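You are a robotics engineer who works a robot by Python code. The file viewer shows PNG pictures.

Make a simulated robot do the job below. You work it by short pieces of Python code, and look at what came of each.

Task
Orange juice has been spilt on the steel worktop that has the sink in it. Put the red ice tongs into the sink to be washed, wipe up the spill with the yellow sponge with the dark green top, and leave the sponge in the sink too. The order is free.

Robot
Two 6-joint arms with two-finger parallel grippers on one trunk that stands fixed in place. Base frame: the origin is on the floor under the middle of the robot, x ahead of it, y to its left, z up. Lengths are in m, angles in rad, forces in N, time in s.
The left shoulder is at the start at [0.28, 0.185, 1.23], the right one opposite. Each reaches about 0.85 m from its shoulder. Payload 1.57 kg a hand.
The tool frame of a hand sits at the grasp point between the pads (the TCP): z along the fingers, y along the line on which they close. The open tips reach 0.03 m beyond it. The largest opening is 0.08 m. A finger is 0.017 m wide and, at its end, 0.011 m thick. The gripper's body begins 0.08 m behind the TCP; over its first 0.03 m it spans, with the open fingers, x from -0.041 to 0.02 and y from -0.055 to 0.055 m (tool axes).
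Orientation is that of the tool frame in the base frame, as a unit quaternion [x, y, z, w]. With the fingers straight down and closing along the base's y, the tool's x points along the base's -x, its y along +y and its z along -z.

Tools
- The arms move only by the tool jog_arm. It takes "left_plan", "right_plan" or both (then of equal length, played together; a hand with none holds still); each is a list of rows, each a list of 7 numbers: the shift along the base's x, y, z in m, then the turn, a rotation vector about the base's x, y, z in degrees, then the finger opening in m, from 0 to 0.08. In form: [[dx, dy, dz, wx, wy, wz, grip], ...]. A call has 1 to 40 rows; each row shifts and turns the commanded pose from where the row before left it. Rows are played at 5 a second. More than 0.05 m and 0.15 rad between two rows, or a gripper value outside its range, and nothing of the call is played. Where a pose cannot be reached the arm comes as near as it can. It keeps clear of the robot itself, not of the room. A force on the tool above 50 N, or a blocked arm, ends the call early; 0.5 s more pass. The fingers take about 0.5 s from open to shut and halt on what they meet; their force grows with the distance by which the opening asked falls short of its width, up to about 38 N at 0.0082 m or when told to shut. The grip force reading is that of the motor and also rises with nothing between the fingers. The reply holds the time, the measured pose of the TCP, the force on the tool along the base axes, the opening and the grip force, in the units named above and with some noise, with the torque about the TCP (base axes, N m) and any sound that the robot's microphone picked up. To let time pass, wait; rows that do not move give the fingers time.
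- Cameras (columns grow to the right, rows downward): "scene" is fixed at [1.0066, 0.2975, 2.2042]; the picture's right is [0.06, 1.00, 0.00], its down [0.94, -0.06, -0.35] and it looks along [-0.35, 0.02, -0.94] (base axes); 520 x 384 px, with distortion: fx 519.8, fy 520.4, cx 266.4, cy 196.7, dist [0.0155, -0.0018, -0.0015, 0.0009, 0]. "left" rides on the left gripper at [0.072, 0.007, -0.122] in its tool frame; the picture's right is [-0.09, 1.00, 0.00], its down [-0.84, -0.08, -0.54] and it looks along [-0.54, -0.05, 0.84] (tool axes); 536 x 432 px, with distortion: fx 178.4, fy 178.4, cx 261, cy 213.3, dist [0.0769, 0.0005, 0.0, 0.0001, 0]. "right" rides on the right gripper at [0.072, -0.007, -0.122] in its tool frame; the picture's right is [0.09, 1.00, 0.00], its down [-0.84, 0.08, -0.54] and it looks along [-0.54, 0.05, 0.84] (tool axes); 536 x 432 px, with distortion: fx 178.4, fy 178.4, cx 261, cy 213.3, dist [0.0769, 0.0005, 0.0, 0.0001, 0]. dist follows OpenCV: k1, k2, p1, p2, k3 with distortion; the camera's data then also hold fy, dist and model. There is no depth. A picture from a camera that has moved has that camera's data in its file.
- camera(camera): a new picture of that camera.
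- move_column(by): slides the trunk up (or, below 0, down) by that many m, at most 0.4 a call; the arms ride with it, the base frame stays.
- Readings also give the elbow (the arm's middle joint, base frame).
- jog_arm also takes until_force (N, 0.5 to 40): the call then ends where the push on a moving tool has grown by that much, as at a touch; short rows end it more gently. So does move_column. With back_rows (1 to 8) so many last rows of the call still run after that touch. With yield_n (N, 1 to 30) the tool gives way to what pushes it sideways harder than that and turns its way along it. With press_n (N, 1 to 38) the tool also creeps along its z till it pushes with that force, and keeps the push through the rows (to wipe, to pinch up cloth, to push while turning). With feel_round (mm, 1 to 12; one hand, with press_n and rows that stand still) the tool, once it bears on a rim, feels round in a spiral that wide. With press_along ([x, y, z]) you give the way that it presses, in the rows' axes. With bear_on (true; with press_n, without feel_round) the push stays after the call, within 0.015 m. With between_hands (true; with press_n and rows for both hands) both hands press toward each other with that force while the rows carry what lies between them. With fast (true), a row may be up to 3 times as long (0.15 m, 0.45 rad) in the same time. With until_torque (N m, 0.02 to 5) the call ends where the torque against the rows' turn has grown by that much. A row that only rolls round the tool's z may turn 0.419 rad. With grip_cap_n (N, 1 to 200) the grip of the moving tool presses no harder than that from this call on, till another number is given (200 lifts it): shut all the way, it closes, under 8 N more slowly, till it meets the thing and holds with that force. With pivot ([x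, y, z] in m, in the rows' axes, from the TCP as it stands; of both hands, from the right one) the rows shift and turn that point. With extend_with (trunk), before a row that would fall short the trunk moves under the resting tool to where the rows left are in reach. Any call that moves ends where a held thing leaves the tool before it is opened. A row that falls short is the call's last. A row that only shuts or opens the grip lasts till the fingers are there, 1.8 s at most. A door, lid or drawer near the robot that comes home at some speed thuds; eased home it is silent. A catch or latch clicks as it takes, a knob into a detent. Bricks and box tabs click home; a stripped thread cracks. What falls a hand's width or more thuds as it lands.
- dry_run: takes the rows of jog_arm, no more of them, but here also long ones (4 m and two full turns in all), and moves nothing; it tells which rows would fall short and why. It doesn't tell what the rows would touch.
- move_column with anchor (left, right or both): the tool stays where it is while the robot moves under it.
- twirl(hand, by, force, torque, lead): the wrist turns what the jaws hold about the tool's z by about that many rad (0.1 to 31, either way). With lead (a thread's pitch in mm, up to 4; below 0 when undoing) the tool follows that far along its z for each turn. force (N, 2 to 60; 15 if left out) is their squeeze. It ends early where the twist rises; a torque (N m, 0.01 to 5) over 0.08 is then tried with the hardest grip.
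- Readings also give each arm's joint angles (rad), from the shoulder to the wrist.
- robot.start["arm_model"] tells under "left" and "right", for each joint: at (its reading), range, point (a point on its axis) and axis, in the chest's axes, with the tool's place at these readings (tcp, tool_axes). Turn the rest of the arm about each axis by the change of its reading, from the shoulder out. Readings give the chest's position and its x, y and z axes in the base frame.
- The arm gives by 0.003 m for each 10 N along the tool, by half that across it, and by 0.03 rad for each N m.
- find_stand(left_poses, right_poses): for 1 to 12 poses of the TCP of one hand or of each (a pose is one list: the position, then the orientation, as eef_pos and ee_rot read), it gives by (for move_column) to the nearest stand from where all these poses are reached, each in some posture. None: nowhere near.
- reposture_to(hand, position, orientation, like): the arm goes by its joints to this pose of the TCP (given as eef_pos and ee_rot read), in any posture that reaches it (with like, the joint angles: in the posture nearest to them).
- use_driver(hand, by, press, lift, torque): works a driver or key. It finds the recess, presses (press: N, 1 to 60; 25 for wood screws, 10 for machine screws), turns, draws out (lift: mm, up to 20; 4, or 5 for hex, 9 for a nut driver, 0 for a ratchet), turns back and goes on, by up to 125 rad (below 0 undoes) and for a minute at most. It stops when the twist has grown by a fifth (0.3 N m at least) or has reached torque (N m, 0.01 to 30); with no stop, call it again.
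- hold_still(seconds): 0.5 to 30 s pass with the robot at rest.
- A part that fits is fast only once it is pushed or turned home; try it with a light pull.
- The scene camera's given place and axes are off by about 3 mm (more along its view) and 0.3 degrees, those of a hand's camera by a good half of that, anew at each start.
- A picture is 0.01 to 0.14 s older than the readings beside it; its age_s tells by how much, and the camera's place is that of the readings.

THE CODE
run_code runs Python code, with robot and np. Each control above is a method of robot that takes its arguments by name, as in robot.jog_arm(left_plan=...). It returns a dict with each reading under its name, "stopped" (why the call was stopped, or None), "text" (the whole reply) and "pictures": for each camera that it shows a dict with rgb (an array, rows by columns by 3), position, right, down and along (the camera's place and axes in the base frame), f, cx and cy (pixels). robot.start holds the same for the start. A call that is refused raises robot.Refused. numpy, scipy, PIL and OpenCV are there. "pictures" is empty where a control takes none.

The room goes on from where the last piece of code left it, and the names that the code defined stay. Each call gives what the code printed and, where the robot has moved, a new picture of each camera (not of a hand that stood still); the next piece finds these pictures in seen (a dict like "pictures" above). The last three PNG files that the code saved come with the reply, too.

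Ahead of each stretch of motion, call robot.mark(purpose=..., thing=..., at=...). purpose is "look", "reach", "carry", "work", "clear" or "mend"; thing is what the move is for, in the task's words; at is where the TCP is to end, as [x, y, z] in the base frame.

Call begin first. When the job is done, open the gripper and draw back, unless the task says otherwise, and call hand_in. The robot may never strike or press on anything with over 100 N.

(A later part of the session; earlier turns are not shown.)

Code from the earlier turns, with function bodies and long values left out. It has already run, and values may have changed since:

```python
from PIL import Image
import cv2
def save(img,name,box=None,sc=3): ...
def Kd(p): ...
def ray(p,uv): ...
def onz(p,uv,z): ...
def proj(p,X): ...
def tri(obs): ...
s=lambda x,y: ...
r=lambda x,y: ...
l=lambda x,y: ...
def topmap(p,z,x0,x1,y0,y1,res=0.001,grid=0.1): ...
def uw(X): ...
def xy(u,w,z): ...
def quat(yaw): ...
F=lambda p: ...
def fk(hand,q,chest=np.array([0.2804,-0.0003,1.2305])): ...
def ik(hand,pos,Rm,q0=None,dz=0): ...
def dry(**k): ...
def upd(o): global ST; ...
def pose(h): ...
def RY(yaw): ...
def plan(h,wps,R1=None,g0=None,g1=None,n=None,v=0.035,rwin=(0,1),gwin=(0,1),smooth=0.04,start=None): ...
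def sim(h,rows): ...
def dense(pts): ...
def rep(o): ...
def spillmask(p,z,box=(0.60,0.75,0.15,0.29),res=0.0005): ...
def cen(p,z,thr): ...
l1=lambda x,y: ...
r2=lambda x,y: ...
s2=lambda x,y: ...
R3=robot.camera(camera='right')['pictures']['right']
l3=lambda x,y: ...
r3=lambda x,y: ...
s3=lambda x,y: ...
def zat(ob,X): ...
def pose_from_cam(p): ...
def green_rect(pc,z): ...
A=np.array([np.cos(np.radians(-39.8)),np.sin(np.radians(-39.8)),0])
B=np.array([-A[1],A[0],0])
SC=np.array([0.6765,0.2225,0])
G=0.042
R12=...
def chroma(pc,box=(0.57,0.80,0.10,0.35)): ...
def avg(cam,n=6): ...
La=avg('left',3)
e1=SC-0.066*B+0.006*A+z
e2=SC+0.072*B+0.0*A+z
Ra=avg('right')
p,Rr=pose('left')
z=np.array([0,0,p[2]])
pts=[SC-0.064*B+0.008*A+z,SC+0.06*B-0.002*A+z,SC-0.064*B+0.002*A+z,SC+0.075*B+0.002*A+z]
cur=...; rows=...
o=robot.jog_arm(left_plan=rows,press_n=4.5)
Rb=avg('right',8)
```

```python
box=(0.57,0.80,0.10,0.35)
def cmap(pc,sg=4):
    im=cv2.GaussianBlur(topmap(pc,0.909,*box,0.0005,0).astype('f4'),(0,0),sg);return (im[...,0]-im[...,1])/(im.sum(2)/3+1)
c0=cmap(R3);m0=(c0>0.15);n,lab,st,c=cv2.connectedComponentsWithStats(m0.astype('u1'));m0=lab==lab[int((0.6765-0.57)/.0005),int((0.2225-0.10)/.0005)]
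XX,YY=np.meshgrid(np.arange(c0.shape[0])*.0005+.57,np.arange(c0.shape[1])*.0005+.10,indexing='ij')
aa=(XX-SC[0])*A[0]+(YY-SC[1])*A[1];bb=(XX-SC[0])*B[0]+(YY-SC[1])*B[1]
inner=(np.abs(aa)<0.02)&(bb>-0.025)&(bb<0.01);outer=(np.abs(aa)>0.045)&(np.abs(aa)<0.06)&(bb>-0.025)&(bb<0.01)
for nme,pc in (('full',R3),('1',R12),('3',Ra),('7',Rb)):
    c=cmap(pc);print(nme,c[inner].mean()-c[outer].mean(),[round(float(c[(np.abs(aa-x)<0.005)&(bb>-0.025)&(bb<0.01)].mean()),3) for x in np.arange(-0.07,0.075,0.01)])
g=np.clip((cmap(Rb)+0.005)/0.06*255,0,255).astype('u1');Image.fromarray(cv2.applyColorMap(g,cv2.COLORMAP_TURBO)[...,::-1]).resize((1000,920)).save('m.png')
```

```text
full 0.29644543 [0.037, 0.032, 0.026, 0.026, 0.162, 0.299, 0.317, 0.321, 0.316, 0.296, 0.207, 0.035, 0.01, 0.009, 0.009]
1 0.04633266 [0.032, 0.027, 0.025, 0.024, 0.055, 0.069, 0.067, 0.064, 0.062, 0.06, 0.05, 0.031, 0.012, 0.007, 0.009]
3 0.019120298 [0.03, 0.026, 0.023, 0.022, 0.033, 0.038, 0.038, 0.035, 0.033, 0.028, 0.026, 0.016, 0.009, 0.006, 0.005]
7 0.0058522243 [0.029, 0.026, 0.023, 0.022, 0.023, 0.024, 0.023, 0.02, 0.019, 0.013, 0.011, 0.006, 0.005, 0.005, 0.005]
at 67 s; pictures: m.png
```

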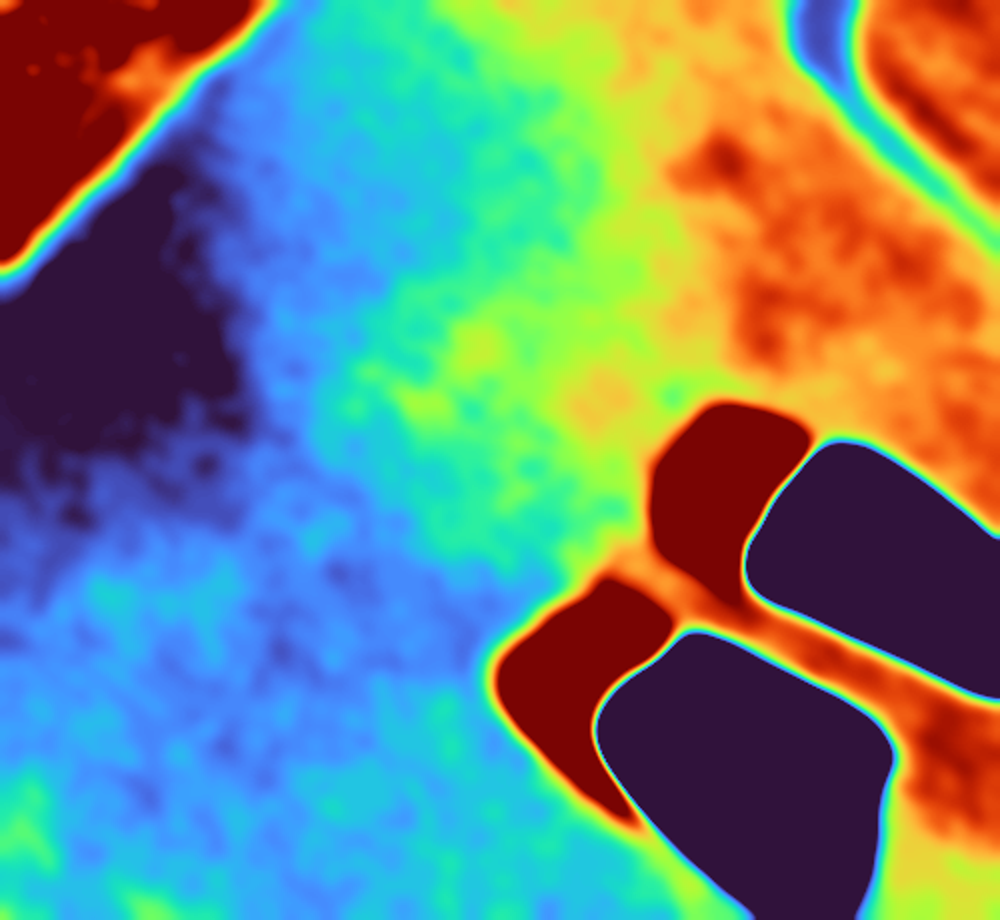

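```python
p,Rr=pose('left');z=np.array([0,0,p[2]])
pts=[SC-0.064*B+0.004*A+z,SC+0.08*B+0.002*A+z]
rows=[];cur=p
for e in pts: rows+=plan('left',[e],None,G,n=16,start=(cur,Rr));cur=e
robot.mark(purpose='work',thing='spilt orange juice',at=F(cur))
o=robot.jog_arm(left_plan=rows,press_n=4.5);rep(o)
Rc=avg('right',8);c=cmap(Rc);print(c[inner].mean()-c[outer].mean(),[round(float(c[(np.abs(aa-x)<0.005)&(bb>-0.025)&(bb<0.01)].mean()),3) for x in np.arange(-0.07,0.075,0.01)])
Image.fromarray(np.vstack([chroma(Rb),chroma(Rc)])).save('m.png')
Lc=avg('left',2);save(Lc['rgb'],'l.png',sc=2)
```

```text
{'stopped': None, 'time': 73.7, 'left_eef_pos': [0.7274, 0.2832, 0.9427], 'left_ee_rot': [0.338, 0.941, -0.001, -0.001], 'left_wrist_force': [-1.8, -1.8, 3.9], 'left_moment': [-0.03, -0.01, 0.01], 'left_width': 0.0437, 'left_grip_force': 6.7, 'right_eef_pos': [0.5774, -0.1599, 1.2143], 'right_ee_rot': [0.0, 1.0, -0.001, 0.0], 'right_wrist_force': [-1.0, -0.1, -0.7], 'right_moment': [0.02, 0.02, 0.04], 'right_width': 0.0802, 'right_grip_force': 0.0, 'chest position': [0.2802, -0.0004, 1.2305]}
left joints allow a turn about the tool's z of: [2.094, -3.84]
0.0012886431 [0.03, 0.025, 0.023, 0.021, 0.02, 0.019, 0.02, 0.015, 0.012, 0.007, 0.006, 0.005, 0.005, 0.004, 0.005]
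at 74 s; pictures: scene, left, m.png, l.png
```

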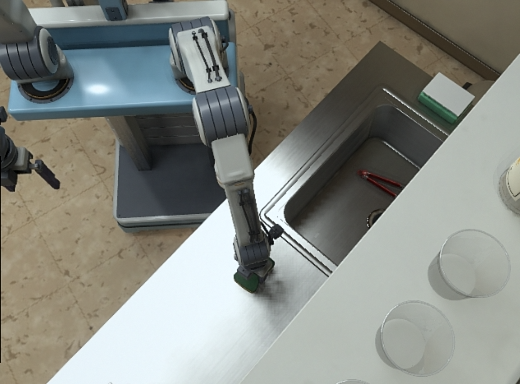

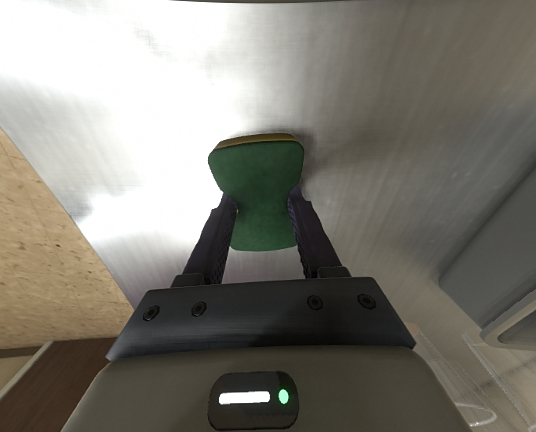

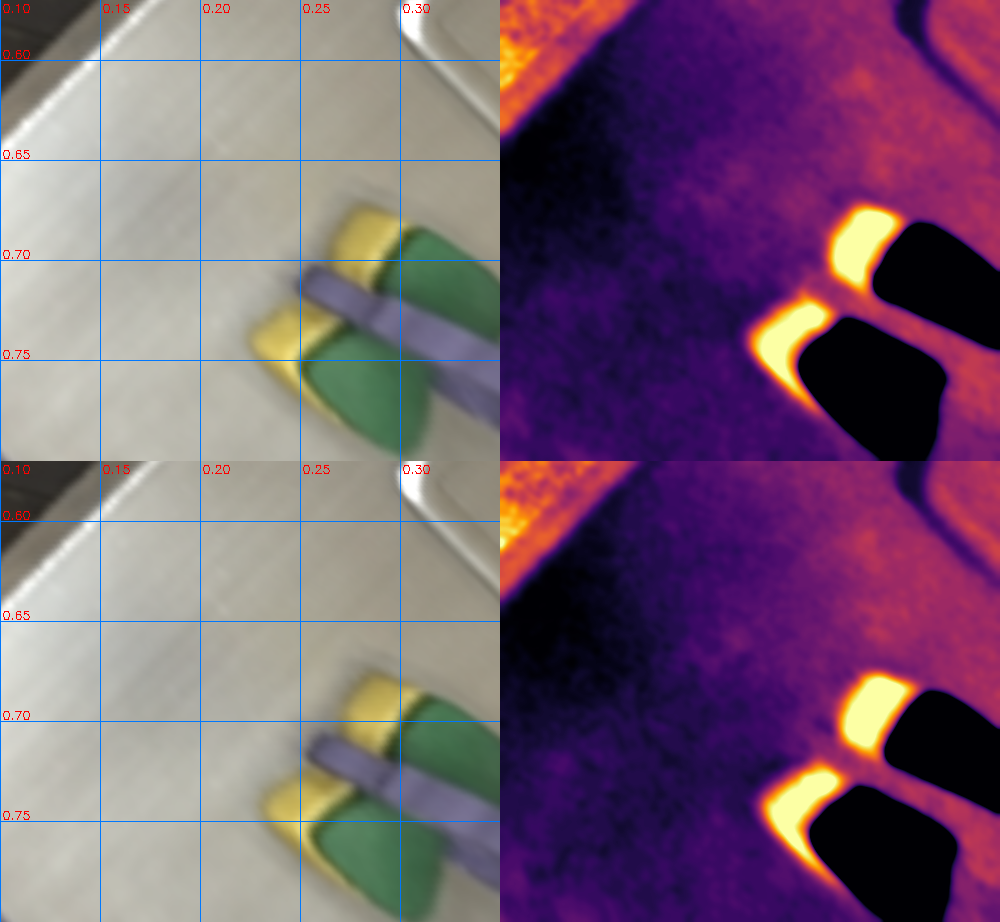

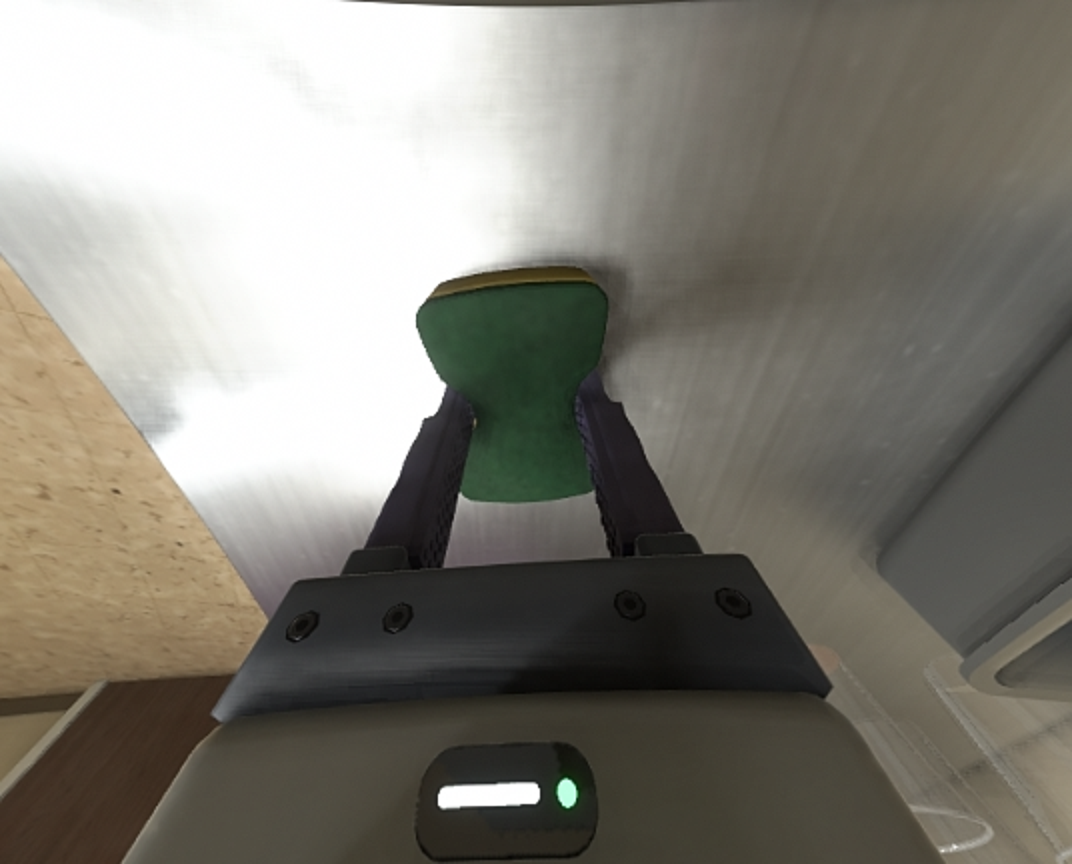

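```python
p,Rr=pose('left');print(uw(p))
robot.mark(purpose='carry',thing='yellow sponge with the dark green top',at=F(xy(-0.035,0.78,0.78)))
rows=plan('left',[p+[0,0,0.045],xy(-0.045,0.775,0.99),xy(-0.035,0.78,0.93)],RY(-40),G,v=0.028,smooth=0.045)
o=robot.jog_arm(left_plan=rows);rep(o)
Rd=avg('right',8);Image.fromarray(chroma(Rd,(0.55,0.85,0.08,0.40))).save('m.png');save(Rd['rgb'],'r.png',(330,110,536,280),sc=5)
```

```text
[-0.3141  0.7146  0.9427]
{'stopped': None, 'time': 77.1, 'left_eef_pos': [0.5787, 0.5284, 0.9284], 'left_ee_rot': [0.343, 0.939, 0.001, 0.001], 'left_wrist_force': [-0.4, 0.8, -0.6], 'left_moment': [0.0, -0.02, -0.04], 'left_width': 0.0439, 'left_grip_force': 6.4, 'right_eef_pos': [0.5776, -0.1596, 1.2143], 'right_ee_rot': [0.0, 1.0, -0.001, 0.0], 'right_wrist_force': [0.3, 0.5, -0.6], 'right_moment': [0.0, -0.01, 0.02], 'right_width': 0.0802, 'right_grip_force': 0.0, 'chest position': [0.2804, -0.0002, 1.2305]}
left joints allow a turn about the tool's z of: [1.396, -4.538]
at 77 s; pictures: scene, left, m.png, r.png
```

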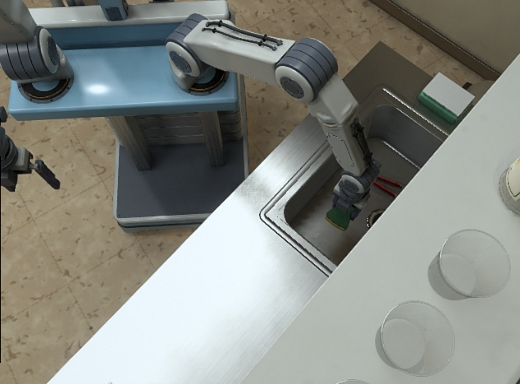

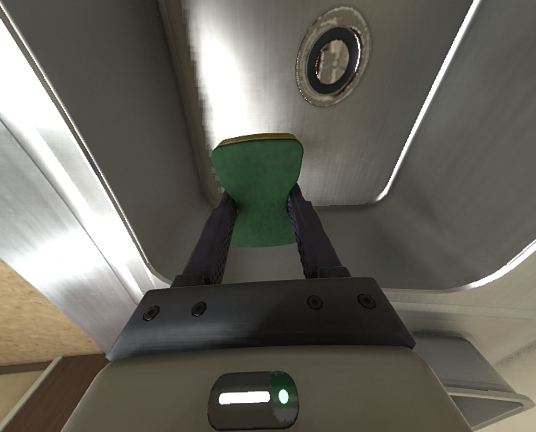

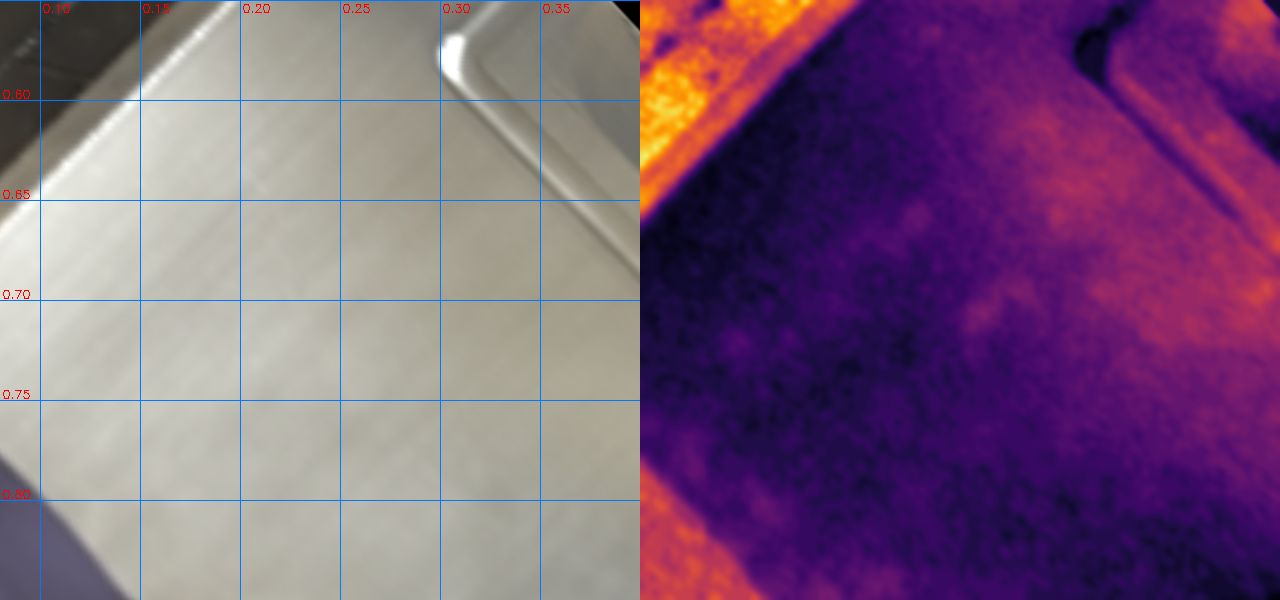

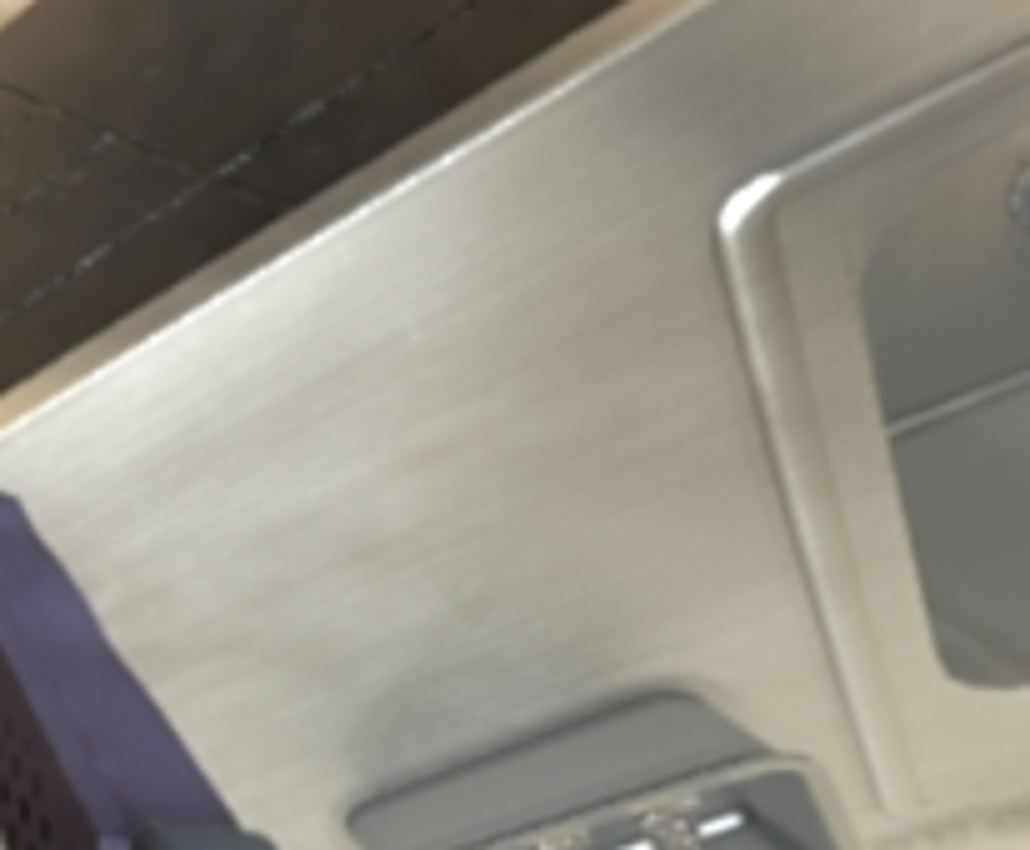

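```python
tg=xy(-0.033,0.782,0.780)
rows=plan('left',[tg],RY(-40),G,n=10)
dry(left_plan=rows)
o=robot.jog_arm(left_plan=rows);rep(o)
```

```text
every row is in reach
{'stopped': None, 'time': 79.4, 'left_eef_pos': [0.5755, 0.5303, 0.7792], 'left_ee_rot': [0.343, 0.939, 0.002, 0.001], 'left_wrist_force': [-0.3, -0.1, -0.4], 'left_moment': [-0.02, -0.01, -0.01], 'left_width': 0.0439, 'left_grip_force': 6.6, 'right_eef_pos': [0.5776, -0.1597, 1.2142], 'right_ee_rot': [0.0, 1.0, -0.001, 0.0], 'right_wrist_force': [-0.4, -0.1, -0.5], 'right_moment': [0.03, 0.02, 0.01], 'right_width': 0.0802, 'right_grip_force': 0.0, 'chest position': [0.2804, -0.0002, 1.2305]}
left joints allow a turn about the tool's z of: [1.396, -4.538]
at 79 s; pictures: scene, left
```

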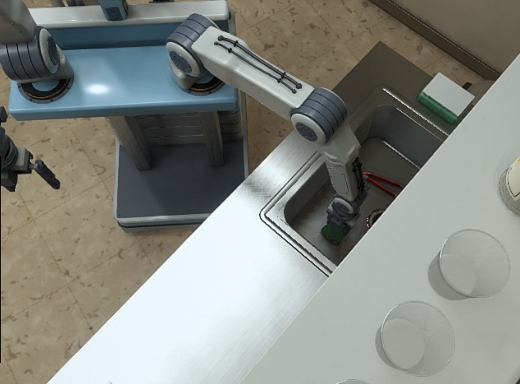

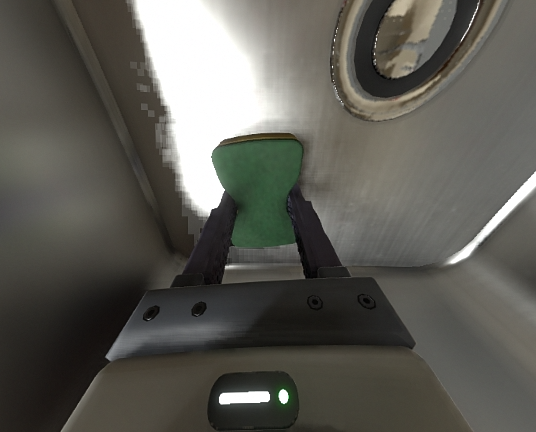

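```python
p,Rr=pose('left');end=xy(-0.05,0.66,1.08)
robot.mark(purpose='clear',thing='yellow sponge with the dark green top',at=F(end))
rows=[[0,0,0,0,0,0,w] for w in (0.055,0.07,0.08,0.08)]+plan('left',[p+[0,0,0.21],end],None,0.08,v=0.035,smooth=0.05)
o=robot.jog_arm(left_plan=rows);rep(o)
Lf=robot.camera(camera='left')['pictures']['left'];save(Lf['rgb'],'l.png',sc=2)
sf=robot.camera(camera='scene')['pictures']['scene'];save(sf['rgb'],'s.png',sc=3)
```

```text
{'stopped': None, 'time': 84.0, 'left_eef_pos': [0.5029, 0.4294, 1.0785], 'left_ee_rot': [0.343, 0.939, 0.002, 0.0], 'left_wrist_force': [0.8, 0.3, -0.1], 'left_moment': [0.02, 0.01, -0.02], 'left_width': 0.0793, 'left_grip_force': 0.0, 'right_eef_pos': [0.5775, -0.1597, 1.2142], 'right_ee_rot': [0.0, 1.0, -0.001, 0.0], 'right_wrist_force': [-0.5, 0.1, 0.6], 'right_moment': [0.03, 0.0, 0.0], 'right_width': 0.0802, 'right_grip_force': 0.1, 'chest position': [0.2804, -0.0002, 1.2305]}
left joints allow a turn about the tool's z of: [1.396, -4.538]
at 84 s; pictures: scene, left, l.png, s.png
```

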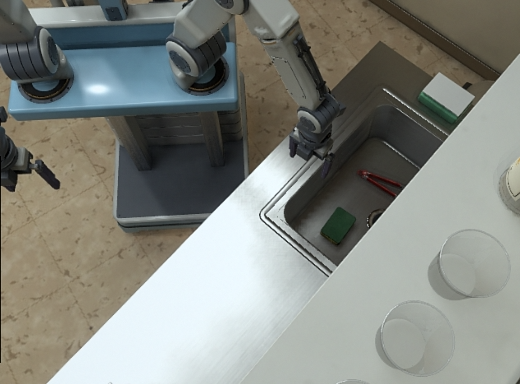

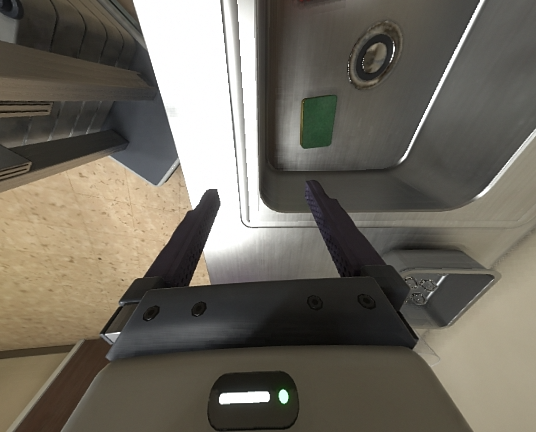

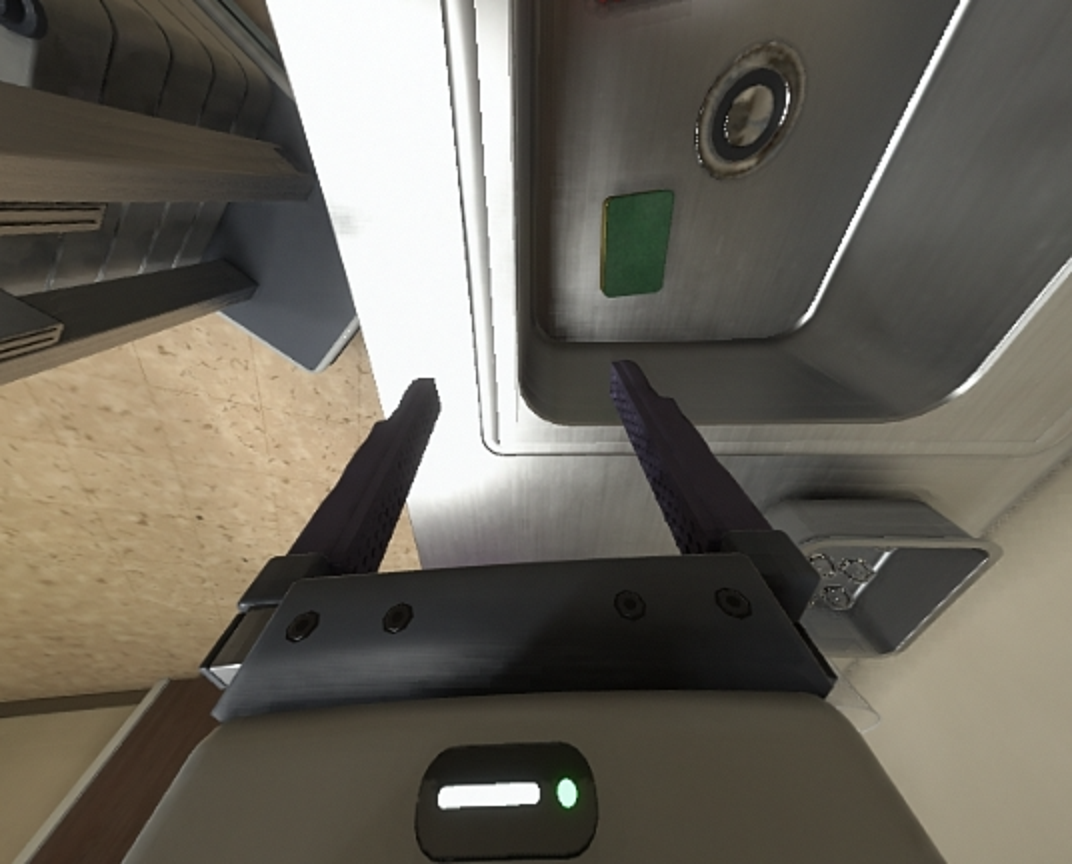

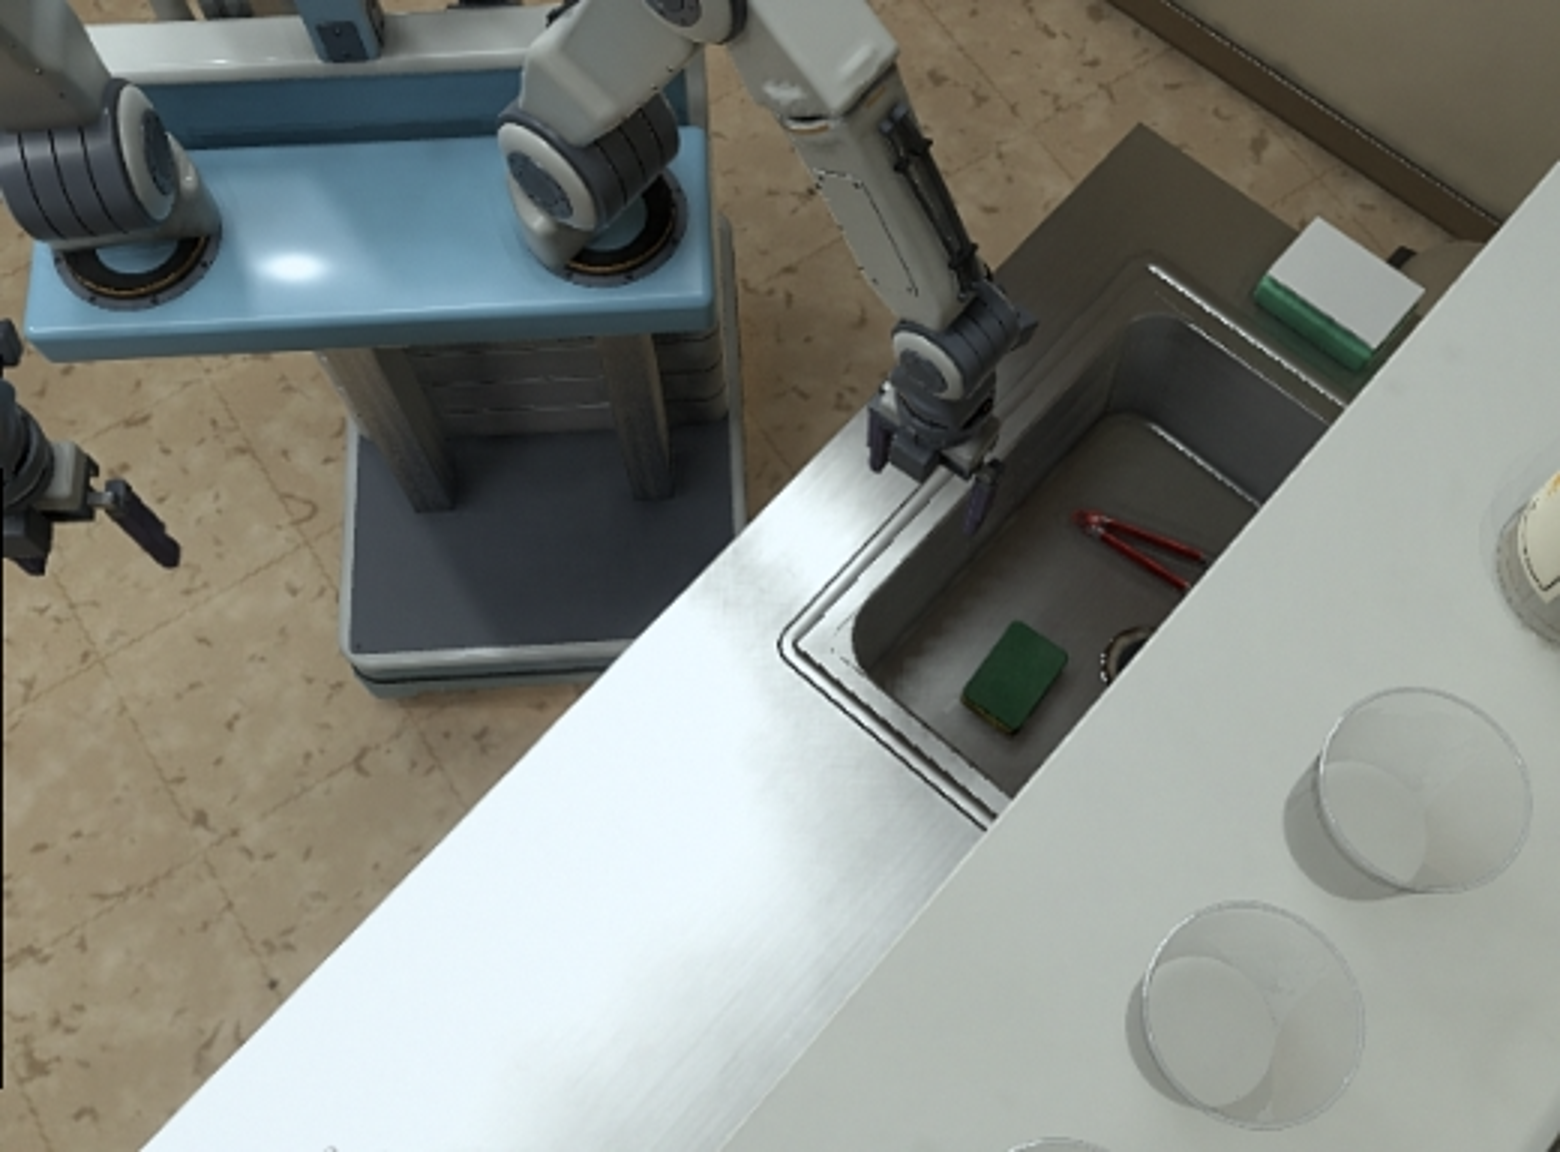

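Request:
hand_in()

```text
Handed in.
```

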